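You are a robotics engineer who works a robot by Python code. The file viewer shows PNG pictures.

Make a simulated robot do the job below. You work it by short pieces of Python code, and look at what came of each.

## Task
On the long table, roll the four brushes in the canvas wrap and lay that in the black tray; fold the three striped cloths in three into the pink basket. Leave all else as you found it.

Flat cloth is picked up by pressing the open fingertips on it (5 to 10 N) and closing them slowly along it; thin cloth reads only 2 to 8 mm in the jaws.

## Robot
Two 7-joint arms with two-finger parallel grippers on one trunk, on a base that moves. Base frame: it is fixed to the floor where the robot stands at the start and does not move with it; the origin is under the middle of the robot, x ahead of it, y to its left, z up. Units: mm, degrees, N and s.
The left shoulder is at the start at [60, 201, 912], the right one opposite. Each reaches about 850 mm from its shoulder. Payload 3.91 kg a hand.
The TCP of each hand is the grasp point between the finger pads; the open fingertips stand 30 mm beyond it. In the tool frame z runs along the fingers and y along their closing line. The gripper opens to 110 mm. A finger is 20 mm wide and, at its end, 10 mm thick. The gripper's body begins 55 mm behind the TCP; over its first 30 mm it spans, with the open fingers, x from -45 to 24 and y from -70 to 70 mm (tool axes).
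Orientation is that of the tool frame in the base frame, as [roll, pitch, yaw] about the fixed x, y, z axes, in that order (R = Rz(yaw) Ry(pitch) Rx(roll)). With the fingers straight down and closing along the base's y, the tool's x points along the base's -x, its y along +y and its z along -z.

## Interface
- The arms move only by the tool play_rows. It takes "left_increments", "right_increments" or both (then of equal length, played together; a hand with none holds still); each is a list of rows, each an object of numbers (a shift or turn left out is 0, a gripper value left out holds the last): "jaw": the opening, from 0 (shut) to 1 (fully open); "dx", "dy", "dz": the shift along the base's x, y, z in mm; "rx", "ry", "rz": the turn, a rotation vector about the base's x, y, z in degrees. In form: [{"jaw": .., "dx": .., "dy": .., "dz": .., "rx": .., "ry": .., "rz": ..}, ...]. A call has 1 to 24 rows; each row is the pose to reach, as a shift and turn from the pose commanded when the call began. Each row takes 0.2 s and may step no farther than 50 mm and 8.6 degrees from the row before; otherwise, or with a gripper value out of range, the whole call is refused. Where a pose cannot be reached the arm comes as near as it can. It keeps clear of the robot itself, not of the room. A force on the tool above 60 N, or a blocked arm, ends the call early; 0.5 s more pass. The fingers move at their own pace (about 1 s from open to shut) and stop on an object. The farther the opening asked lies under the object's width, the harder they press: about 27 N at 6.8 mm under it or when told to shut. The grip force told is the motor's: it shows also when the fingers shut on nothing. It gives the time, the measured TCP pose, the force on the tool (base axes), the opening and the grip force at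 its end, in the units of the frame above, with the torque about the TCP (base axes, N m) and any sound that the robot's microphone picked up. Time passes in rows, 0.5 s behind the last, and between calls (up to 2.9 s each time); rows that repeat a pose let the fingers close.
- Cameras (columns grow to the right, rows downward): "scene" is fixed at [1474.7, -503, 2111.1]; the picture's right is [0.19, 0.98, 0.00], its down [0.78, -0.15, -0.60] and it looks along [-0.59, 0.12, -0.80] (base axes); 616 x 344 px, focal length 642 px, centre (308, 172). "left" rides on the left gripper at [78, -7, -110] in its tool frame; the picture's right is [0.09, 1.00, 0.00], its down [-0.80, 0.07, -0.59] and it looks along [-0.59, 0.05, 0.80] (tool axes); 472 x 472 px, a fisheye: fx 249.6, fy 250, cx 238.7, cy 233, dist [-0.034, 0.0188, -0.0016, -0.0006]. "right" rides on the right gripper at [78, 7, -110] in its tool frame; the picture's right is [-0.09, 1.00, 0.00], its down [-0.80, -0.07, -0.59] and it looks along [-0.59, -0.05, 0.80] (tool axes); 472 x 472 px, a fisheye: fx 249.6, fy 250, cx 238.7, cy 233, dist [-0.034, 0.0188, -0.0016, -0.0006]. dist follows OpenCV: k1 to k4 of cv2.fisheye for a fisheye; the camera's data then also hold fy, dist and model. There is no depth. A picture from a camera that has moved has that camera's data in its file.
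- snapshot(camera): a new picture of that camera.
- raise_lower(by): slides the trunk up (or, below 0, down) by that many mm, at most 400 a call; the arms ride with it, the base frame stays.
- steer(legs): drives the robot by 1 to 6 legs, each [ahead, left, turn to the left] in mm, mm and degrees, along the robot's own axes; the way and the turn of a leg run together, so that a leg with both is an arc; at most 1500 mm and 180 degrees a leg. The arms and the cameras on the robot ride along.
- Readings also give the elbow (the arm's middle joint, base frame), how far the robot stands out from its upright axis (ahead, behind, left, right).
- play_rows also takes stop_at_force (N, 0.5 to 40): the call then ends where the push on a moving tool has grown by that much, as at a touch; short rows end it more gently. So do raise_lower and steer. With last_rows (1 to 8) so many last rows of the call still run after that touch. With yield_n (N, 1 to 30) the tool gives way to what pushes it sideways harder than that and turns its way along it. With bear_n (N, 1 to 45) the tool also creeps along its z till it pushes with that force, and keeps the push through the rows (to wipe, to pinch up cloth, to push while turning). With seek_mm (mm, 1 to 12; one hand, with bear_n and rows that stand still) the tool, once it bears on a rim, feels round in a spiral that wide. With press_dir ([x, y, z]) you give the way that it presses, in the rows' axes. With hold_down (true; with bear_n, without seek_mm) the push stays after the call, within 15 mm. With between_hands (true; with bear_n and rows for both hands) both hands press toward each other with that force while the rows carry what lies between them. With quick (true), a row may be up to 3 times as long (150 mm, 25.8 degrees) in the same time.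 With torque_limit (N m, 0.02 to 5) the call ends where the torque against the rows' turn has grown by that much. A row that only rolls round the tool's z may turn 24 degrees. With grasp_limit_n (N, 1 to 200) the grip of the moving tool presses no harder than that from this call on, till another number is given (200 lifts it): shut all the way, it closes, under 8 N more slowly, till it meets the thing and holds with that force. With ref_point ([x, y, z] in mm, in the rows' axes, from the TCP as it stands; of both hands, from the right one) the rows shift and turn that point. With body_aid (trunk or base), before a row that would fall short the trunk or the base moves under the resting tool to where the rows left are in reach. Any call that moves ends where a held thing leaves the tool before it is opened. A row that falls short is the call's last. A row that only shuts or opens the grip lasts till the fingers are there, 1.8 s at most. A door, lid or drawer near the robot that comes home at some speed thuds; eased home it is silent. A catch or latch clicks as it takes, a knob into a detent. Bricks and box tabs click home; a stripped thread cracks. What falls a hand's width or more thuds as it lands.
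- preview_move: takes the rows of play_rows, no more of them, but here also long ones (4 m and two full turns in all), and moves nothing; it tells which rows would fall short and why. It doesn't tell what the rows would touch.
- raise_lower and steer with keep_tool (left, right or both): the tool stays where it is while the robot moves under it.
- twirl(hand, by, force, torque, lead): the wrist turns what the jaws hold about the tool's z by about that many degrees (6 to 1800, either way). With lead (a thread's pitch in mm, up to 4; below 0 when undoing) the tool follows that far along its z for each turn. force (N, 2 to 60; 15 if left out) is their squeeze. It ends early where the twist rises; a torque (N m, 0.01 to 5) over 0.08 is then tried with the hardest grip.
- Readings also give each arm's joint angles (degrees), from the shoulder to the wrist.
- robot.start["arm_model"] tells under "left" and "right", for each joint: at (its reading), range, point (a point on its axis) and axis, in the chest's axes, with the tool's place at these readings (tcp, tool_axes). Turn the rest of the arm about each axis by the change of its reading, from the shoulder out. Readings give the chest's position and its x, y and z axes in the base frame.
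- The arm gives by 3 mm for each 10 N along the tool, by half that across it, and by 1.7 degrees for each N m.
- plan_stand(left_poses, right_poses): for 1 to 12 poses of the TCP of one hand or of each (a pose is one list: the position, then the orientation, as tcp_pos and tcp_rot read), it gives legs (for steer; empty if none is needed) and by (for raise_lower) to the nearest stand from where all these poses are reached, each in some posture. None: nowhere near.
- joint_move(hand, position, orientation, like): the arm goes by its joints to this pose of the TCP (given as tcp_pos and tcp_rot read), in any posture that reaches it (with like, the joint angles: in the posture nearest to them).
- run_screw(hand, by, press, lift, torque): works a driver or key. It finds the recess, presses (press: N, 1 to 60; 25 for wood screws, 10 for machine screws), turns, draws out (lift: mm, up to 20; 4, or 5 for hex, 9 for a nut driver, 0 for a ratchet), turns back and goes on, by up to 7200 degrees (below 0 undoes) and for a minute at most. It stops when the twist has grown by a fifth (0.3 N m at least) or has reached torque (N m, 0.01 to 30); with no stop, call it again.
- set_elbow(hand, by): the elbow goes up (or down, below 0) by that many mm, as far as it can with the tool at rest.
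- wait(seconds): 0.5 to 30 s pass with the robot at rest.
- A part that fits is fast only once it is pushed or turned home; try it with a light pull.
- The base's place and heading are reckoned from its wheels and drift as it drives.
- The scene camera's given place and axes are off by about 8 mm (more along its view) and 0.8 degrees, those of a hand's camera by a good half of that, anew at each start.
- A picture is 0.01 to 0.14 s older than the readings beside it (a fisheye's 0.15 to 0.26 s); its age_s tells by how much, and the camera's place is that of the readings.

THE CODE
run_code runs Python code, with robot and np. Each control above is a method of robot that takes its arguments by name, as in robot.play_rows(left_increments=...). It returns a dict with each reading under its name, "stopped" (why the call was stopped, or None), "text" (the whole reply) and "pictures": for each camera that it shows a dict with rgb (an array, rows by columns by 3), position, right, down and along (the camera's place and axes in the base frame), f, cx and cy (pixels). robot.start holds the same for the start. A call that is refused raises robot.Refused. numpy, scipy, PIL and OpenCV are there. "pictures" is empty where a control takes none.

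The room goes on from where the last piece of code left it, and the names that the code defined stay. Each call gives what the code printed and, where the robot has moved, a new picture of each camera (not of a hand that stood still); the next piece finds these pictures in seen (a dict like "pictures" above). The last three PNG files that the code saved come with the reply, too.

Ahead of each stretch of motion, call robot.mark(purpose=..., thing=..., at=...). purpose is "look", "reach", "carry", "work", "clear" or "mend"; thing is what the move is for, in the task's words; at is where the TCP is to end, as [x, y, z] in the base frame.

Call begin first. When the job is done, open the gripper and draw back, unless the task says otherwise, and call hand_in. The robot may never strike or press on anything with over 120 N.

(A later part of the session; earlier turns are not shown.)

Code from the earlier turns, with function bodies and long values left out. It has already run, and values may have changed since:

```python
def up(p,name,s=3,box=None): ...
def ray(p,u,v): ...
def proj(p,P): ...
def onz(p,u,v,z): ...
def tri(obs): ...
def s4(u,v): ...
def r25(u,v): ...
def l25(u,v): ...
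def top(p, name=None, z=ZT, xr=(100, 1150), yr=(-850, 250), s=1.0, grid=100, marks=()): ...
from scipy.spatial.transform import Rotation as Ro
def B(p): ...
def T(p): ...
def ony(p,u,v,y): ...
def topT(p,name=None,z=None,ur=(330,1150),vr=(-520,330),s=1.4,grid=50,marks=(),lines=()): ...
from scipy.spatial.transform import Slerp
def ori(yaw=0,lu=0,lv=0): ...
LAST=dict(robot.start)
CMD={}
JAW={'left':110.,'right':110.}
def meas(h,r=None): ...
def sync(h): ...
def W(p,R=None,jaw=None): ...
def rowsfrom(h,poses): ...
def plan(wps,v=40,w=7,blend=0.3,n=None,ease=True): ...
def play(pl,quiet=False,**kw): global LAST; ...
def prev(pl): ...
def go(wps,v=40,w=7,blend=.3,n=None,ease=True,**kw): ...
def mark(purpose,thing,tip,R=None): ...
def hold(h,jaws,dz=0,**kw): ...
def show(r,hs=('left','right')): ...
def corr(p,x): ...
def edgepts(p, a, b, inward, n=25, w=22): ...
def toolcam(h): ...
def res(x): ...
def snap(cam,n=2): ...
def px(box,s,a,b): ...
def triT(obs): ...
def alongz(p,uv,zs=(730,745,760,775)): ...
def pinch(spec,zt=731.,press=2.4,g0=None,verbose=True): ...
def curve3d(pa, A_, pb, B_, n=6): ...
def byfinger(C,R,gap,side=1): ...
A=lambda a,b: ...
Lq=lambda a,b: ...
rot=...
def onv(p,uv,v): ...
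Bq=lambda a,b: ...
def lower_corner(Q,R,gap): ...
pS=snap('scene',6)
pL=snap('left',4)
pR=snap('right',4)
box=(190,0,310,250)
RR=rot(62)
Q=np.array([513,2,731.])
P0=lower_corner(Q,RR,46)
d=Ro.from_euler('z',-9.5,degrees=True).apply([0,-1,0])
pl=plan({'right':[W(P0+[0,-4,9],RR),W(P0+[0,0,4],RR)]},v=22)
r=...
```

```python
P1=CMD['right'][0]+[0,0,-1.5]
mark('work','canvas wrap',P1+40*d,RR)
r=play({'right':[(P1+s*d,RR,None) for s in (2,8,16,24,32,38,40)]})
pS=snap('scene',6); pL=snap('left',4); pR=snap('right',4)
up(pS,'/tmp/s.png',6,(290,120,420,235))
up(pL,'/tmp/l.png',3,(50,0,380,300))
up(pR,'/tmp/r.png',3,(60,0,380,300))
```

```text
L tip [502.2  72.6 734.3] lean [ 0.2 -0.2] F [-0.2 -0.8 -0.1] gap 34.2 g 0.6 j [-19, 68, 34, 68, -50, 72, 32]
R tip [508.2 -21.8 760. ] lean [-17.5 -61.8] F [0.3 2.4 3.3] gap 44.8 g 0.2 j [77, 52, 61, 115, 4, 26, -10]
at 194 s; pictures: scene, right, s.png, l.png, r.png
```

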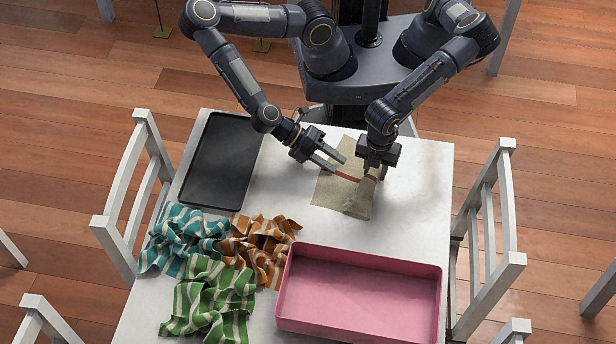

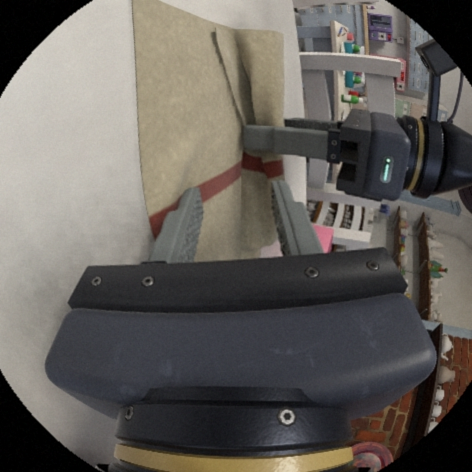

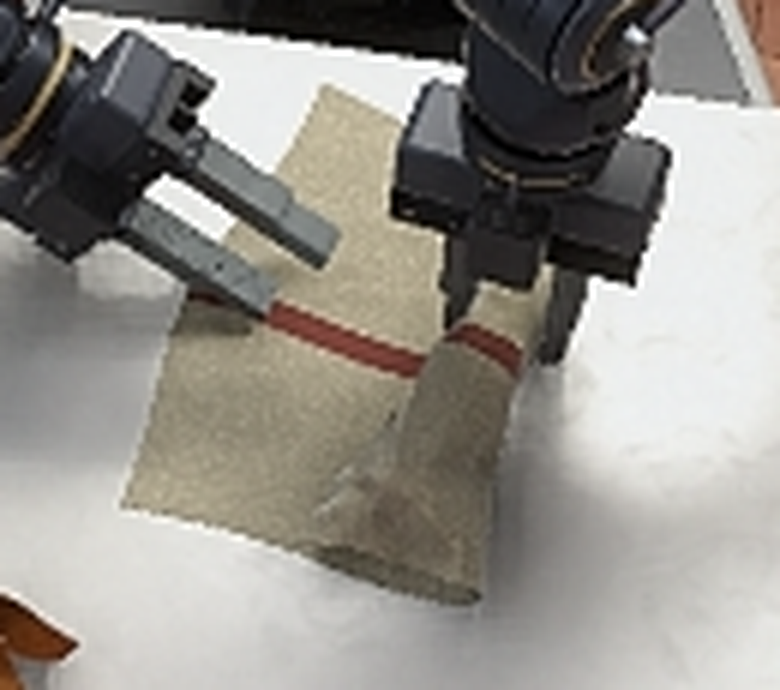

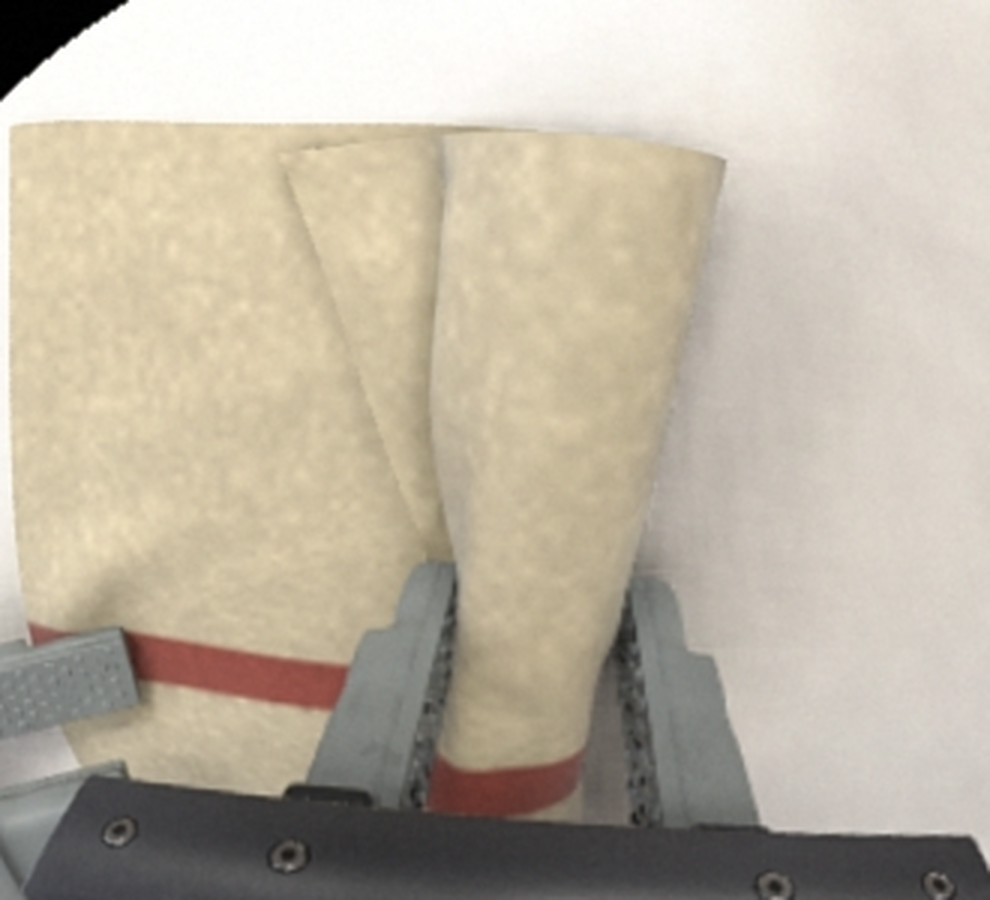

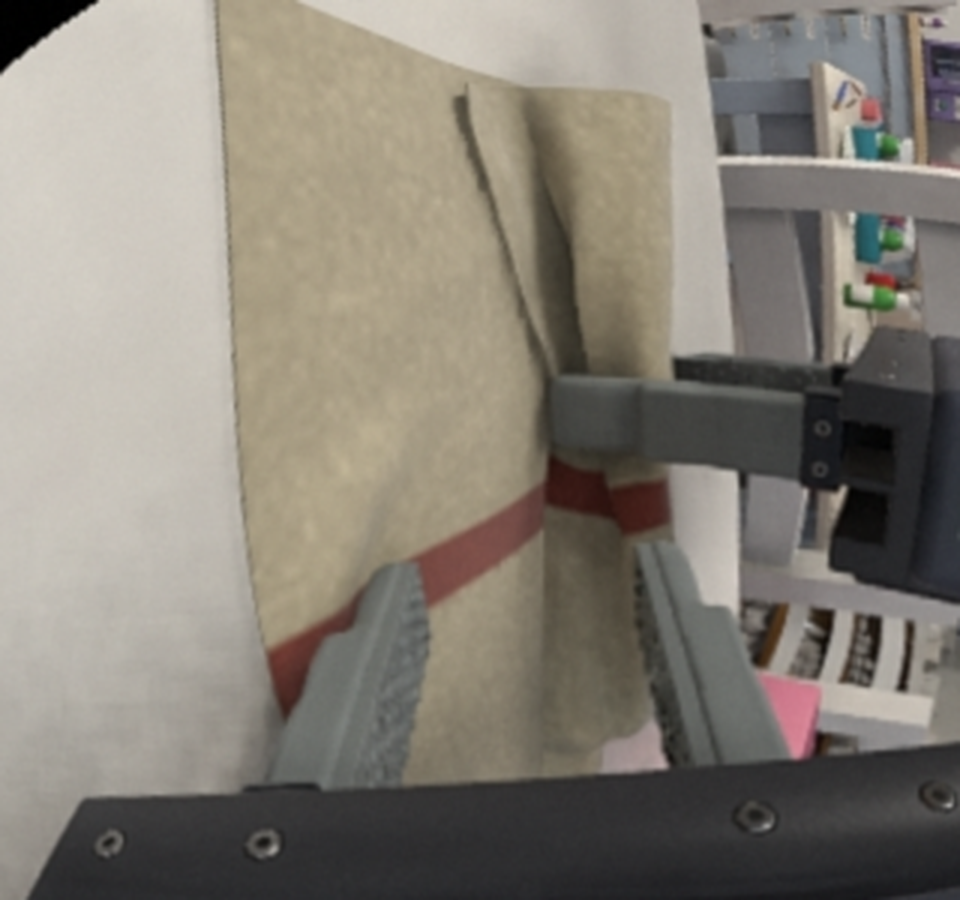

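```python
topT(pS,'/tmp/a.png',731,(350,680),(-120,140),3,20)
topT(pR,'/tmp/b.png',731,(350,680),(-120,140),3,20)
topT(pL,'/tmp/c.png',731,(350,680),(-120,140),3,20)
b=(60,0)
for ab in [(667,482),(667,525),(672,350),(670,230),(668,100),(645,720)]:
    uv=px(b,3,*ab); print(ab,[onv(pR,uv,v).tolist() for v in (55,65,75)])
for ab in [(607,480),(620,530),(548,460),(548,510),(588,365),(572,240)]:
    uv=px(b,3,*ab); print('front',ab,[onv(pR,uv,v).tolist() for v in (45,55)])
print('lip corner',triT([(pR,px(b,3,468,84)),(pL,px((50,0),3,278,155))]))
print('back top near',triT([(pR,px(b,3,668,100)),(pL,px((50,0),3,726,158))]))
print('stripe top near edge', triT([(pR,px(b,3,607,486)),(pL,px((50,0),3,437,757))]))
```

```text
(667, 482) [[523.7, 55.0, 764.4], [529.6, 65.0, 760.6], [535.4, 75.0, 756.9]]
(667, 525) [[539.3, 55.0, 763.3], [546.0, 65.0, 759.5], [552.7, 75.0, 755.8]]
(672, 350) [[481.0, 55.0, 769.1], [484.6, 65.0, 765.7], [488.2, 75.0, 762.2]]
(670, 230) [[446.7, 55.0, 771.9], [448.4, 65.0, 768.5], [450.2, 75.0, 765.2]]
(668, 100) [[411.6, 55.0, 775.4], [411.5, 65.0, 772.3], [411.4, 75.0, 769.2]]
(645, 720) [[632.3, 55.0, 749.6], [644.0, 65.0, 745.1], [655.6, 75.0, 740.5]]
front (607, 480) [[519.6, 45.0, 749.3], [525.5, 55.0, 744.5]]
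front (620, 530) [[536.9, 45.0, 751.7], [543.9, 55.0, 747.0]]
front (548, 460) [[514.6, 45.0, 730.7], [520.3, 55.0, 724.8]]
front (548, 510) [[532.9, 45.0, 727.6], [539.6, 55.0, 721.6]]
front (588, 365) [[483.0, 45.0, 748.3], [486.9, 55.0, 743.4]]
front (572, 240) [[447.0, 45.0, 749.1], [448.8, 55.0, 744.3]]
lip corner (array([400.9,  33.5, 735. ]), [0.2, 0.2])
back top near (array([411.8, 109.9, 758.1]), [1.1, 1.1])
stripe top near edge (array([527.2,  48.9, 749.6]), [4.0, 4.0])
at 194 s; pictures: a.png, b.png, c.png
```

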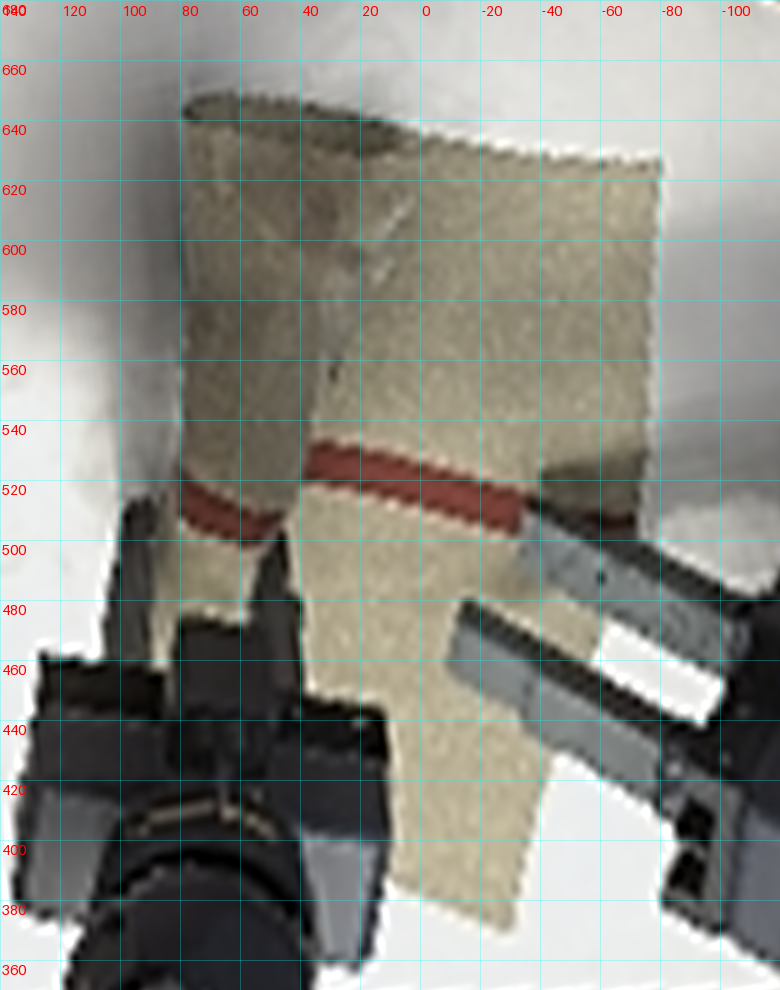

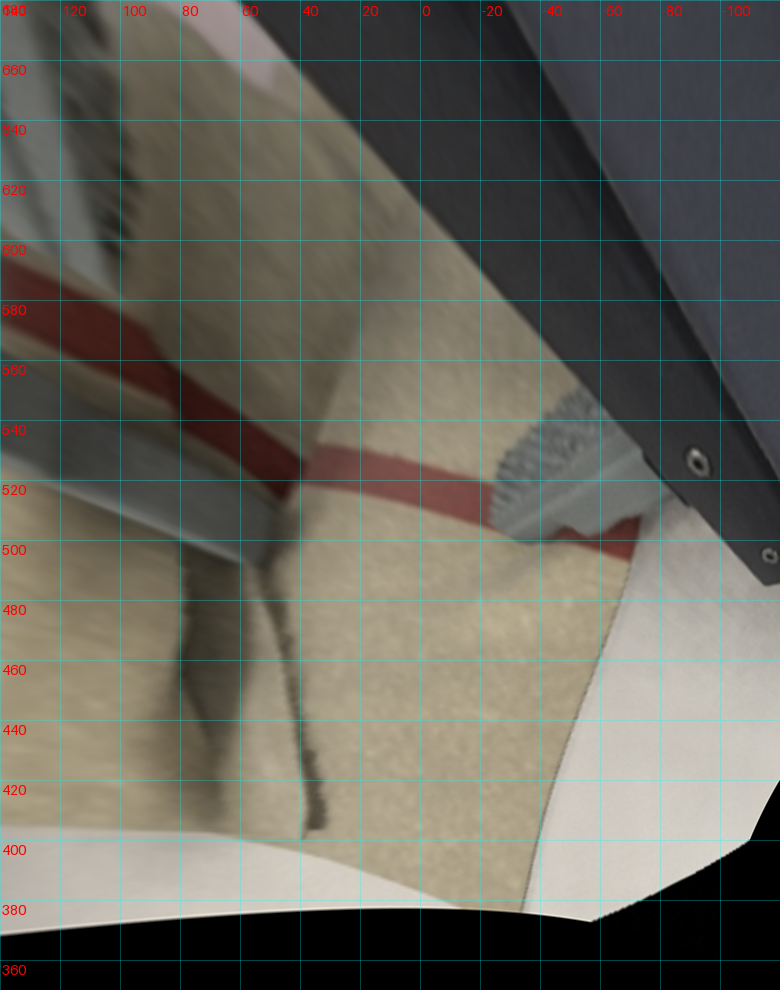

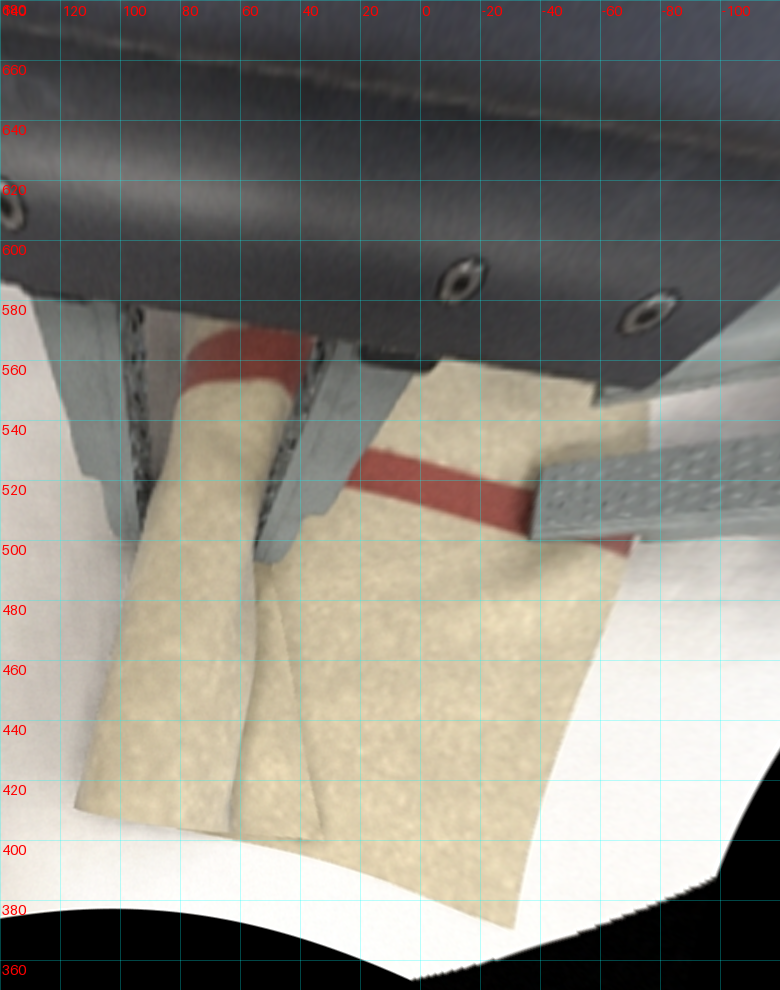

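```python
import linecache
def boxes(gap):
    g=gap/2; o=[]
    for s in (1,-1):
        o+=[((-10,10),sorted((s*g,s*(g+10))),(-25,0)),((-11,11),sorted((s*g,s*(g+15))),(-76,-25)),((-13,13),sorted((s*(g-2),s*min(g+22,72))),(-86,-74))]
    o+=[((-45,-10),(-14,14),(-100,-82)),((-26,26),(-60,60),(-135,-85)),((-45,24),(-30,30),(-135,-95)),((-40,40),(-40,40),(-270,-135)),((55,100),(-28,28),(-165,-125)),((30,70),(-12,12),(-175,-145))]
    return np.array(o,float)
def bpts(bx,n=5):
    t=np.linspace(0,1,n); G=np.stack(np.meshgrid(t,t,t,indexing='ij'),-1).reshape(-1,3); G=G[((G==0)|(G==1)).sum(1)>=2]
    t2=np.linspace(0,1,13); E=[]
    for ax in range(3):
        for a in (0,1):
            for b in (0,1):
                e=np.zeros((13,3)); e[:,ax]=t2; e[:,(ax+1)%3]=a; e[:,(ax+2)%3]=b; E.append(e)
    G=np.vstack(E)
    return np.vstack([b[:,0]+G*(b[:,1]-b[:,0]) for b in bx])
def sdb(P,bx):
    c=bx.mean(2); h=(bx[:,:,1]-bx[:,:,0])/2
    q=np.abs(P[:,None]-c[None])-h[None]
    return (np.linalg.norm(np.maximum(q,0),axis=2)+np.minimum(q.max(2),0)).min()
def clear(a,b):
    (pa,Ra,ga),(pb,Rb,gb)=a,b; A_,B_=boxes(ga),boxes(gb)
    return min(sdb(Rb.inv().apply(Ra.apply(bpts(A_))+pa-pb),B_),sdb(Ra.inv().apply(Rb.apply(bpts(B_))+pb-pa),A_))
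def lowest(a):
    p,R,g=a; return (R.apply(bpts(boxes(g)))+p)[:,2].min()
def chk(pl,g0=None,pr=True):
    n=len(next(iter(pl.values()))); g={h:(g0 or {}).get(h,max(JAW[h],LAST[h+'_finger_gap'])) for h in ('left','right')}; out=[]
    for i in range(n):
        st={}
        for h in ('left','right'):
            if h in pl:
                p,R,j=pl[h][i]
                if j is not None: g[h]=j
            else: p,R=CMD[h]
            st[h]=(p,R,g[h])
        out.append((clear(st['left'],st['right']),lowest(st['left']),lowest(st['right'])))
    out=np.array(out)
    if pr: print('clear',out[:,0].round().astype(int).tolist(),'\n lowL',out[:,1].round().astype(int).tolist(),'\n lowR',out[:,2].round().astype(int).tolist())
    return out
print('earlier touch',clear((np.array([503,69,735.]),rot(0),26),(np.array([530,27,779.]),rot(62),46)))
print('earlier ok',clear((np.array([503,69,735.]),rot(0),66),(np.array([543,70,762.5]),rot(70),38)))
aa=Ro.from_euler('z',-9.5,degrees=True).apply([1,0,0])
def cpose(C,th,dep=10.5,back=0,side=0):
    R=rot(th); return np.array(C,float)+R.apply([0,side,dep-back]),R
CR=np.array([542,60,744.5]); CL=CR-43*aa
for th,back in [(-45,50),(-50,55),(-55,50),(-50,70)]:
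    p,R=cpose(CL+[0,0,8],th,back=back); print(th,back,p.round(),clear((p,R,50),(*cpose(CR,0),56)),clear((p,R,50),(*cpose(CR+[0,0,42],0),56)),lowest((p,R,50)))
print('handover',clear((*cpose(CL+[0,0,14.5],-22),52),(*cpose(CR+[0,0,14.5],66),26)),lowest((*cpose(CR+[0,0,14.5],66),26)),lowest((*cpose(CL+[0,0,14.5],-22),52)))
```

```text
earlier touch -3.438289312346324
earlier ok -8.235525668702259
-45 50 [504.  95. 780.] -0.3043468794256796 -9.000000000000021 755.6819805153394
-50 55 [505. 101. 781.] 4.039740866358027 0.6354988027152828 754.2924931218868
-55 50 [505.  99. 775.] 5.999999999999947 7.569843332916719 746.4859476857516
-50 70 [507. 112. 791.] 5.9999999999999325 7.52923954210983 763.9343072671849
handover 17.183321157752406 733.7177197219243 735.7787321640759
at 194 s; pictures: none, as the robot has not moved
```

```python
sync('left'); sync('right')
pL0=CMD['left'][0]; pR0=CMD['right'][0]
pw,Rw=cpose(CL+[0,0,8],-55,back=58)
mark('reach','canvas wrap',cpose(CR,0)[0],rot(0))
pl=plan({'left':[W(pL0+[0,-1,5],rot(0),44),W(pL0+[1,3,34],rot(-9),48),W([505,92,782],rot(-32),50),W(pw,Rw),W(pw,Rw)],
         'right':[W(pR0+[0,0,7],rot(61),46),W([520,-22,780],rot(48),50),W([538,0,792],rot(26),56),W([543,42,790],rot(5),60),W([542,60,776],rot(0),60)]},v=20,w=7.5,blend=.2)
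o=chk(pl); r=prev(pl)
if 'every row' in r['text'] and o[:,0].min()>3:
    r=play(pl)
    pS=snap('scene',6); pL=snap('left',4); pR=snap('right',4)
    up(pL,'/tmp/l.png',3,(50,0,380,300)); up(pR,'/tmp/r.png',3,(60,0,380,300))
    topT(pR,'/tmp/b.png',750,(380,620),(-40,140),4,10,marks=[(542,60)])
```

```text
clear [36, 38, 37, 37, 37, 34, 29, 28, 25, 22, 13] 
 lowL [742, 755, 763, 763, 763, 762, 758, 754, 751, 751, 751] 
 lowR [739, 749, 756, 763, 770, 776, 779, 783, 785, 779, 776]
preview 11 rows: every row is in reach
L tip [506.8 105.7 779.4] lean [13.1 54.6] F [-5.2  0.4  1.3] gap 48.3 g 0.1 j [13, 78, 58, 61, -22, 75, 2]
R tip [542.1  59.7 774.9] lean [0.  0.1] F [ 0.  -0.1 -0.4] gap 60.8 g 0.0 j [-2, 42, 14, 85, -33, 63, 62]
at 197 s; pictures: scene, right, left, l.png, r.png, b.png
```

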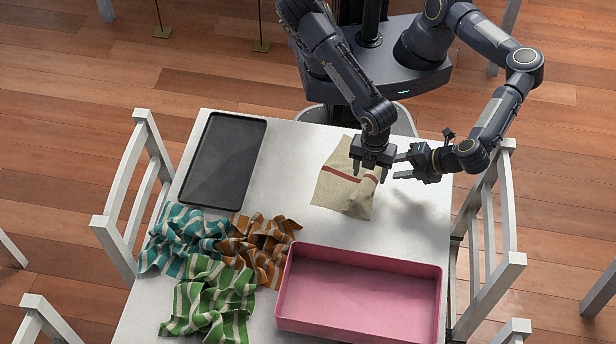

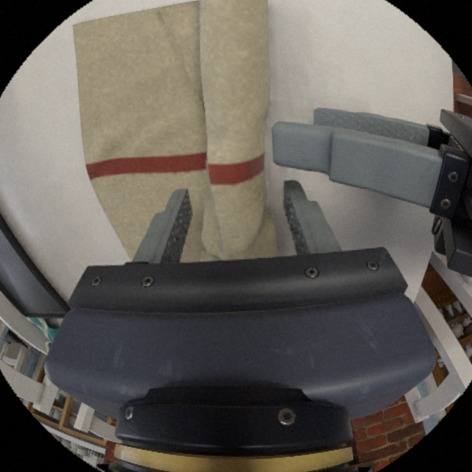

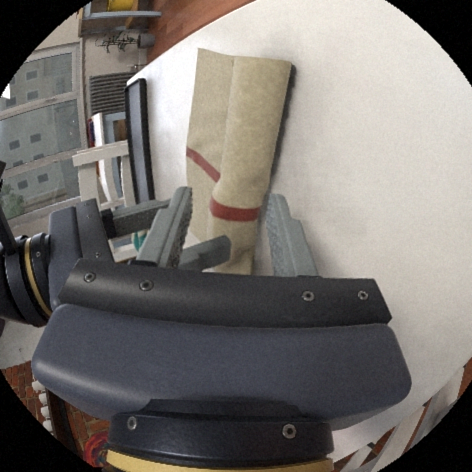

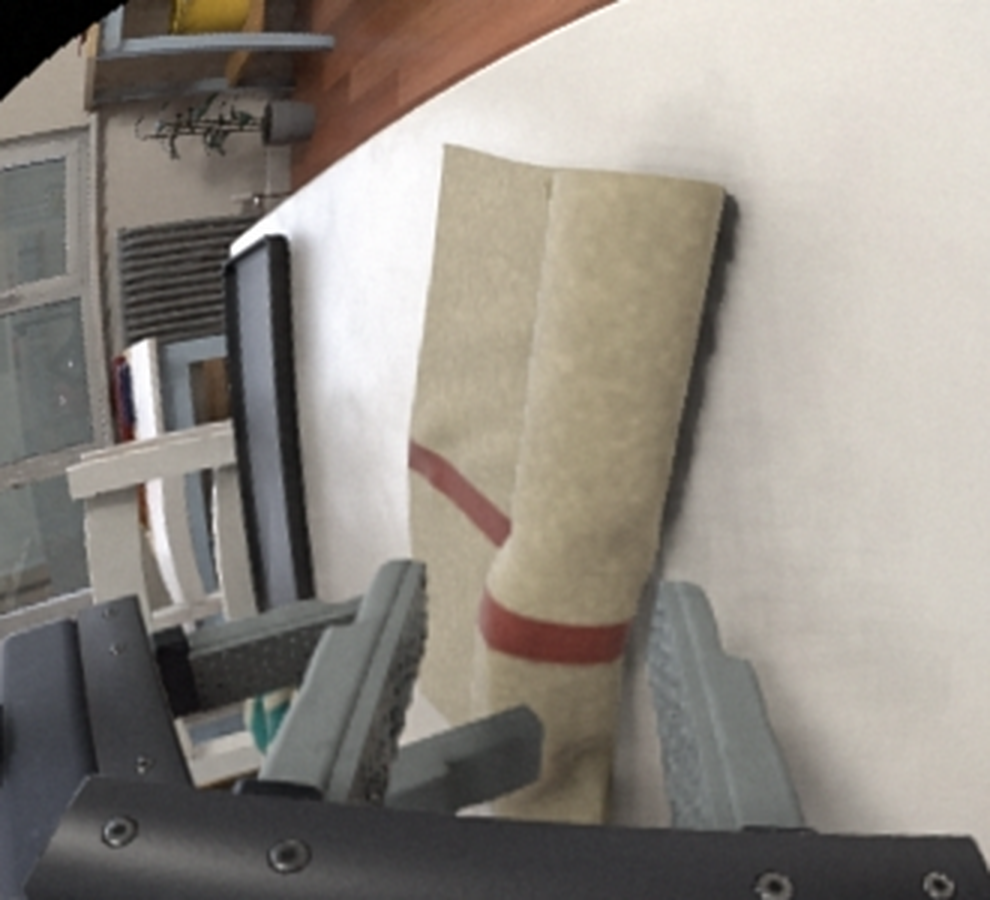

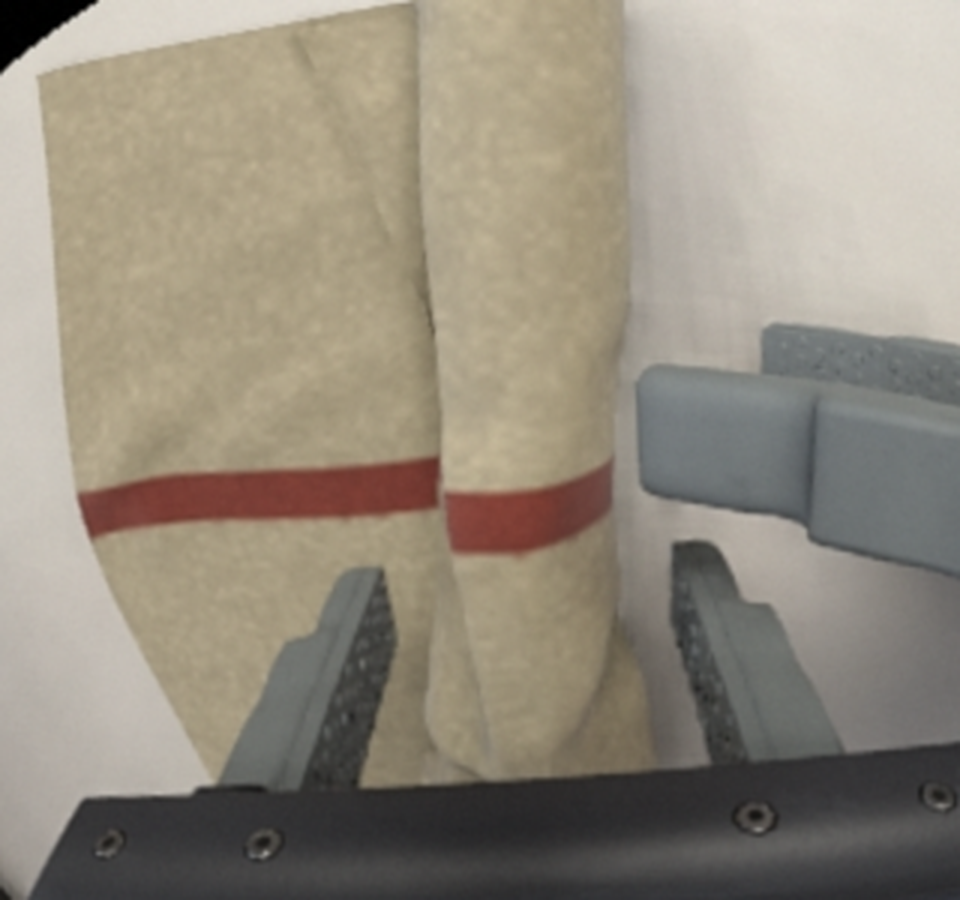

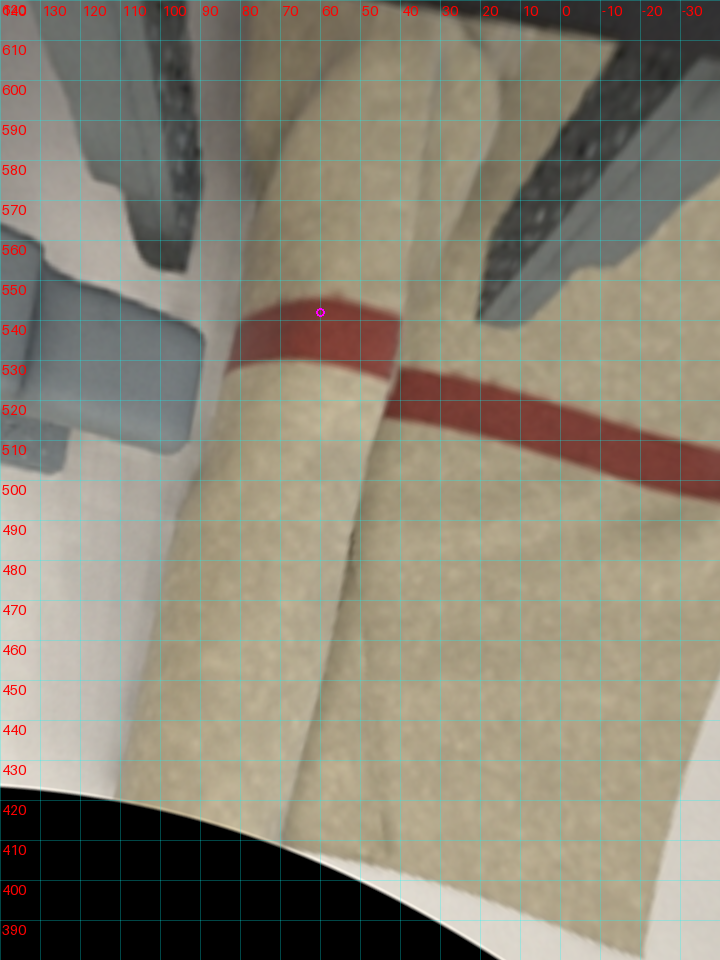

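```python
print([k for k in LAST if 'left' in k])
E=T(LAST['left_elbow']); p,R=meas('left'); Wr=p-R.apply([0,0,235]); print(E.round(),Wr.round())
for q in [(482,347,904),(465,347,904),(500,347,904),(540,350,900)]:
    q=np.array(q,float); t=np.clip((q-E)@(Wr-E)/((Wr-E)@(Wr-E)),0,1); print(q,np.linalg.norm(E+t*(Wr-E)-q).round(),t.round(2))
up(pS,'/tmp/s.png',6,(420,90,560,220))
s0=robot.start['pictures']['scene']['rgb']
up(np.hstack([s0[110:344,440:560],pS['rgb'][110:344,440:560]]),'/tmp/a.png',4)
print(LAST['left_force'],LAST['left_torque'] if 'left_torque' in LAST else '')
```

```text
['left_tcp_pos', 'left_tcp_rot', 'left_force', 'left_wrist_torque', 'left_finger_gap', 'left_grasp_force', 'left_joint angles', 'left_elbow', "left joints allow a turn about the tool's z of", 'trunk travel left (down, up)']
[249. 413. 956.] [538. 296. 914.]
[482. 347. 904.] 33.0 0.78
[465. 347. 904.] 30.0 0.73
[500. 347. 904.] 37.0 0.83
[540. 350. 900.] 54.0 0.95
[-4.7, 2.2, 1.3]
at 197 s; pictures: s.png, a.png
```

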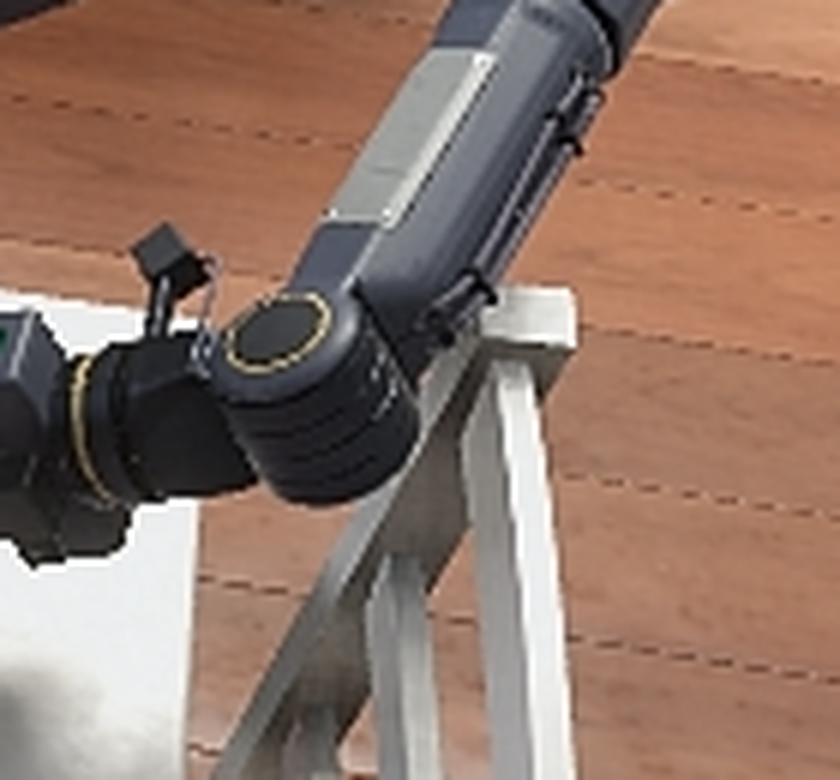

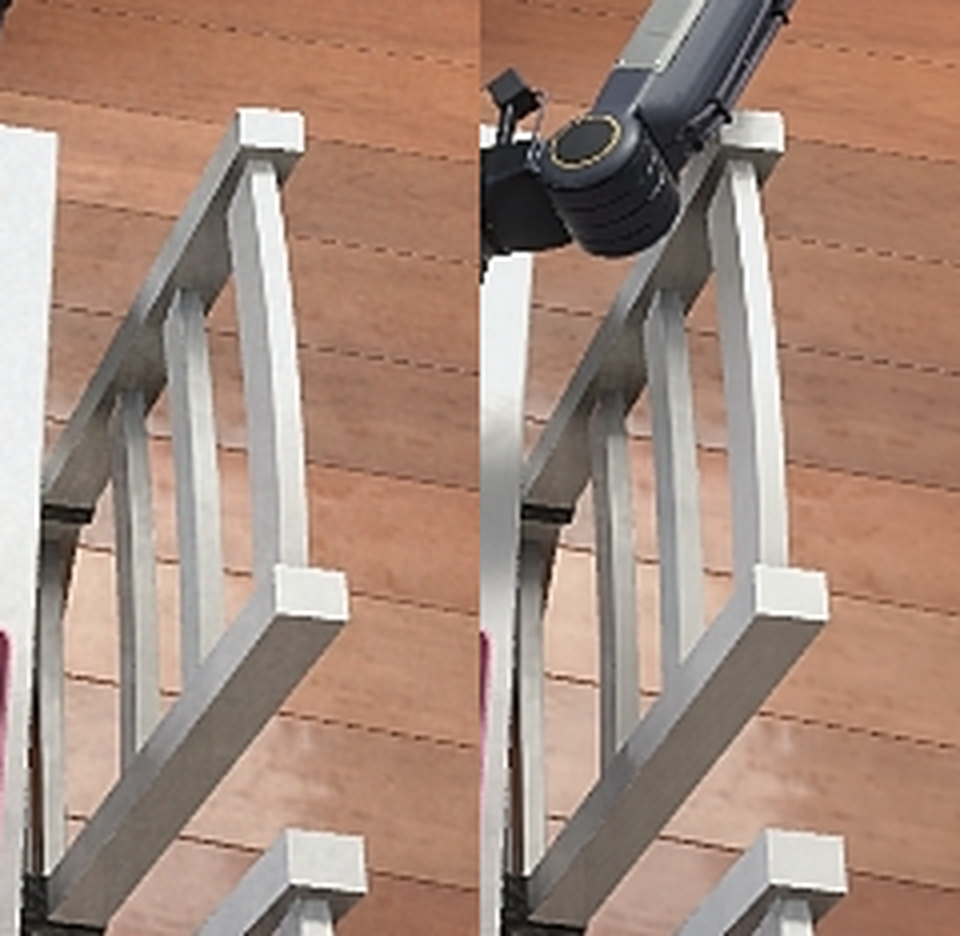

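```python
YW=-12.5
aa=Ro.from_euler('z',YW,degrees=True).apply([1,0,0]); d=Ro.from_euler('z',YW,degrees=True).apply([0,-1,0])
def cpose(C,th,dep=10.5,back=0,side=0,pitch=0):
    R=rot(th,YW,pitch); return np.array(C,float)+R.apply([0,side,dep-back]),R
CR=np.array([543,59.5,744.5]); CL=CR-43*aa
def waitpose(CL): return CL-22*aa-44*d+[0,0,50],rot(-42,YW,-8)
pw,Rw=waitpose(CL); print(pw.round(),(pw-Rw.apply([0,0,235])).round(),[round(clear((pw,Rw,50),(*cpose(CR+[0,0,z],0),56))) for z in (0,20,42)])
sync('left'); sync('right')
pg,Rg=cpose(CR,0)
pl=plan({'left':[W(CMD['left'][0]*.4+pw*.6+[0,6,0],rot(-48,YW,-5)),W(pw,Rw)],'right':[W(pg+[0,0,22],Rg,58),W(pg+[0,0,.6],Rg,54)]},v=11,w=7,blend=.2)
o=chk(pl); r=prev(pl)
if 'every row' in r['text'] and o[:,0].min()>1:
    r=play(pl)
    print(T(r['left_elbow']).round())
    if abs(r['right_force'][2])<4:
        r=play({'right':[(pg+[0,0,.6],Rg,j) for j in (44,34,10)]},grasp_limit_n=18)
    pS=snap('scene',6); pL=snap('left',4); pR=snap('right',4)
    up(pL,'/tmp/l.png',3,(50,0,380,300)); up(pR,'/tmp/r.png',3,(60,0,380,300)); up(pS,'/tmp/s.png',6,(290,120,420,235))
```

```text
[489. 117. 794.] [491. 276. 967.] [15, 21, 24]
clear [13, 15, 19, 25, 19, 15] 
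 lowL [754, 759, 763, 766, 769, 770] 
 lowR [770, 761, 753, 744, 738, 735]
preview 6 rows: every row is in reach
L tip [488.8 116.6 794.3] lean [ 0.5 42.5] F [-3.9  0.4  1.1] gap 48.3 g 0.1 j [14, 66, 55, 76, -28, 64, 7]
R tip [542.7  59.6 734.6] lean [0.2 0.2] F [-0.1  0.1 -0.4] gap 54.7 g 0.1 j [-1, 46, 14, 86, -35, 58, 65]
[ 220.  426. 1017.]
L tip [488.7 116.7 794.7] lean [ 0.6 42.6] F [-3.7  0.5  1.3] gap 48.3 g 0.0 j [14, 66, 55, 76, -28, 64, 7]
R tip [543.   59.  734.7] lean [0.  0.2] F [-0.3 -0.  -0.7] gap 25.9 g 12.7 j [-1, 45, 13, 87, -35, 58, 65]
at 201 s; pictures: scene, right, left, l.png, r.png, s.png
```

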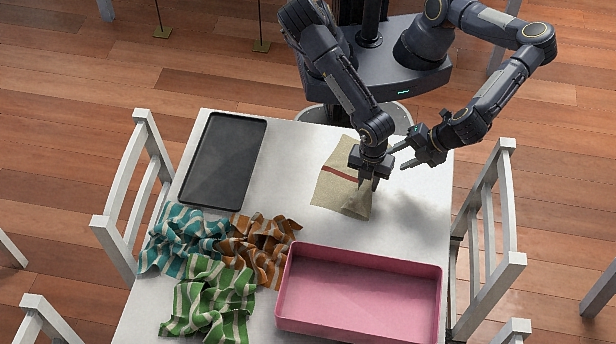

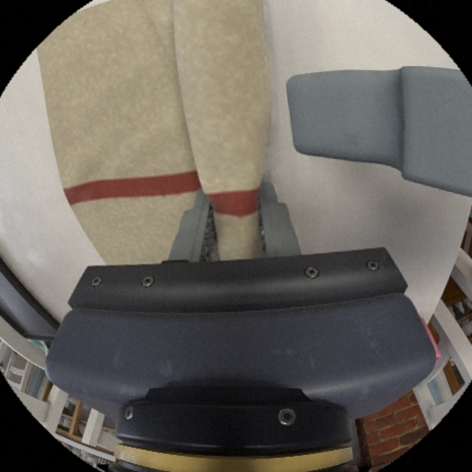

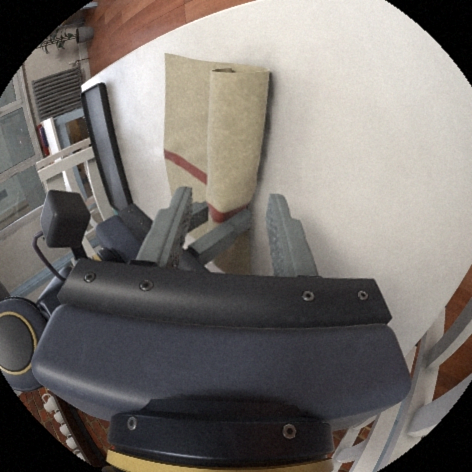

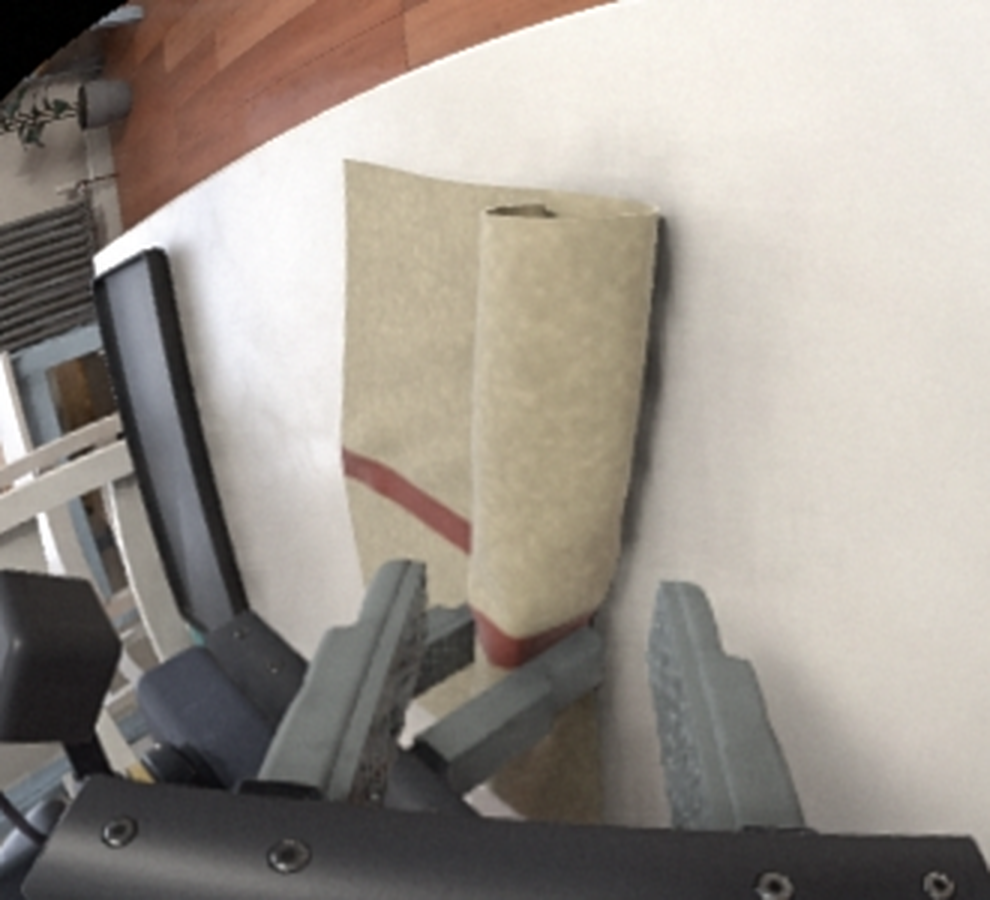

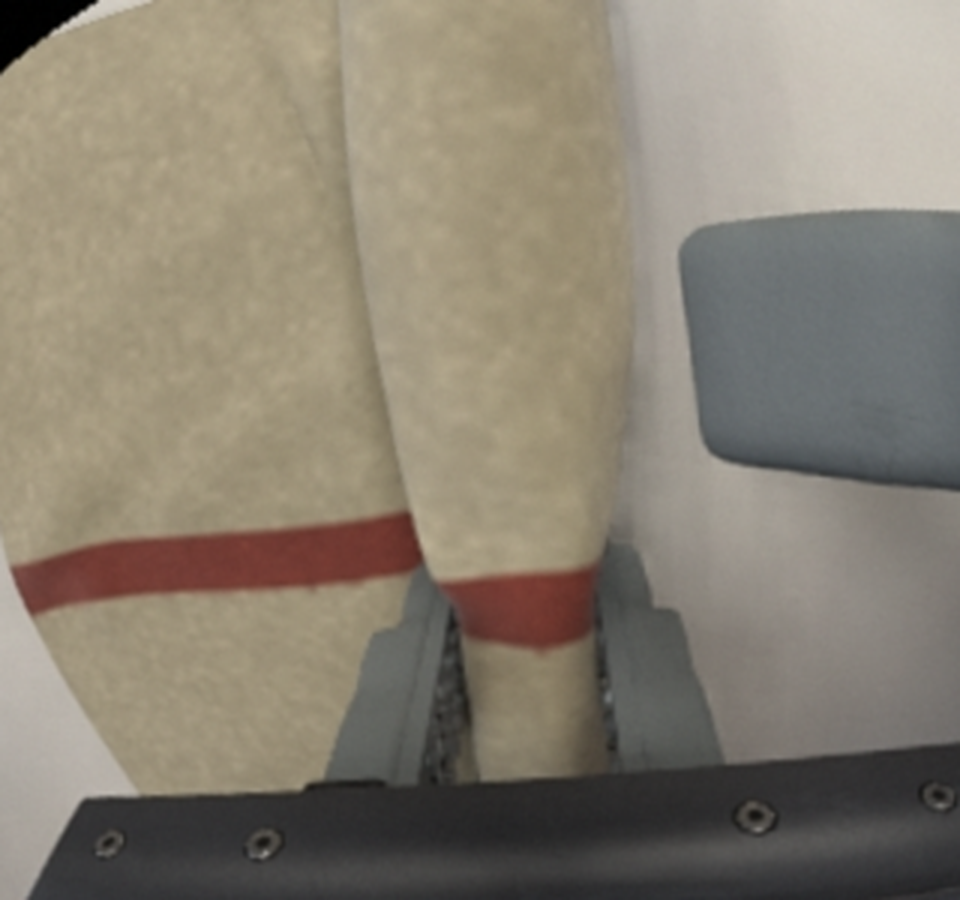

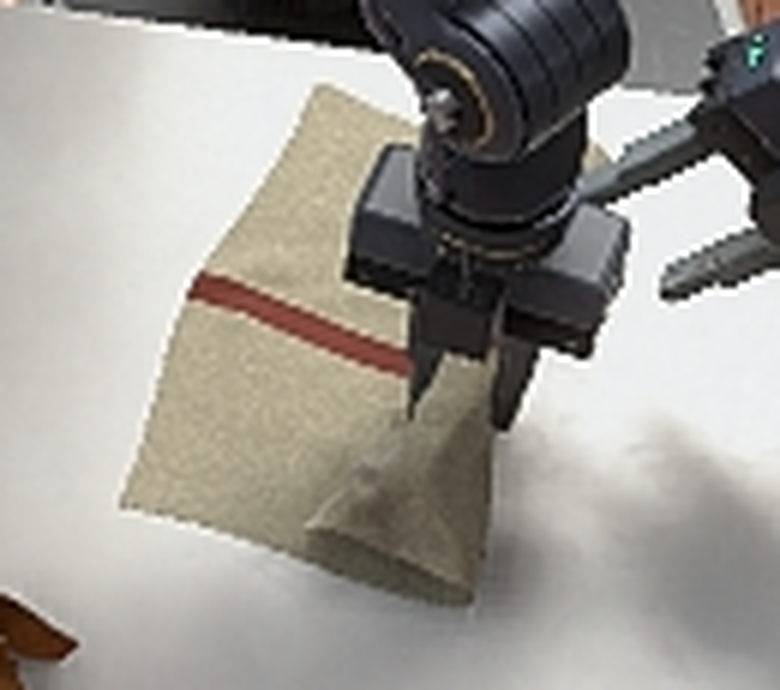

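```python
def zc(th,half=13,dep=10.5):
    t=np.radians(abs(th)); return max(734.5+dep,733.2+dep*np.cos(t)+(half+10)*np.sin(t),736.5+60*np.sin(t)-(85-dep)*np.cos(t))
def stroke(CR,adv=14,half=13,TH=66,jl=66,back=34,n=11):
    sync('left')
    fs=np.cumsum([.5]+[1]*(n-3)+[.75,.4]); fs/=fs[-1]
    Rr=[]
    for f in fs:
        th=TH*f; C=np.r_[(CR+adv*f*d)[:2],zc(th,half)]; Rr.append((*cpose(C,th),None))
    C1=np.r_[(CR+adv*d)[:2],zc(TH,half)]; CL1=C1-43*aa
    pe,Re=cpose(CL1,TH-90+2,back=back,side=-5)
    p0,R0_=CMD['left']; sl=Slerp([0,1],Ro.concatenate([R0_,Re]))
    Lr=[]
    for f in fs:
        g=np.clip((f-.25)/.75,0,1); Lr.append((p0+(pe-p0)*g+[0,0,8*np.sin(np.pi*g)],sl(g),JAW['left']+(jl-JAW['left'])*min(1,2*f)))
    return {'left':Lr,'right':Rr},C1
pl,C1=stroke(CR)
o=chk(pl,{'right':26}); r=prev(pl)
if 'every row' in r['text'] and o[:,0].min()>1:
    mark('work','canvas wrap',pl['right'][-1][0],pl['right'][-1][1])
    r=play(pl)
    pS=snap('scene',6); pL=snap('left',4); pR=snap('right',4)
    up(pL,'/tmp/l.png',3,(50,0,380,300)); up(pR,'/tmp/r.png',3,(60,0,380,300)); up(pS,'/tmp/s.png',6,(290,120,420,235))
```

```text
clear [21, 30, 31, 28, 24, 21, 19, 18, 19, 19, 20] 
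 lowL [770, 769, 768, 770, 772, 774, 774, 774, 772, 770, 769] 
 lowR [733, 733, 733, 733, 733, 733, 733, 733, 733, 733, 736]
preview 11 rows: every row is in reach
L tip [498.6  58.6 784.7] lean [ 5.  21.6] F [-2.1  0.2  0.6] gap 65.0 g 0.0 j [-8, 66, 44, 66, -36, 72, 19]
R tip [542.3  54.4 756.5] lean [-25.7 -65.6] F [ 0.   0.  -0.8] gap 26.2 g 16.6 j [66, 64, 64, 111, -17, 16, 12]
at 204 s; pictures: scene, right, left, l.png, r.png, s.png
```

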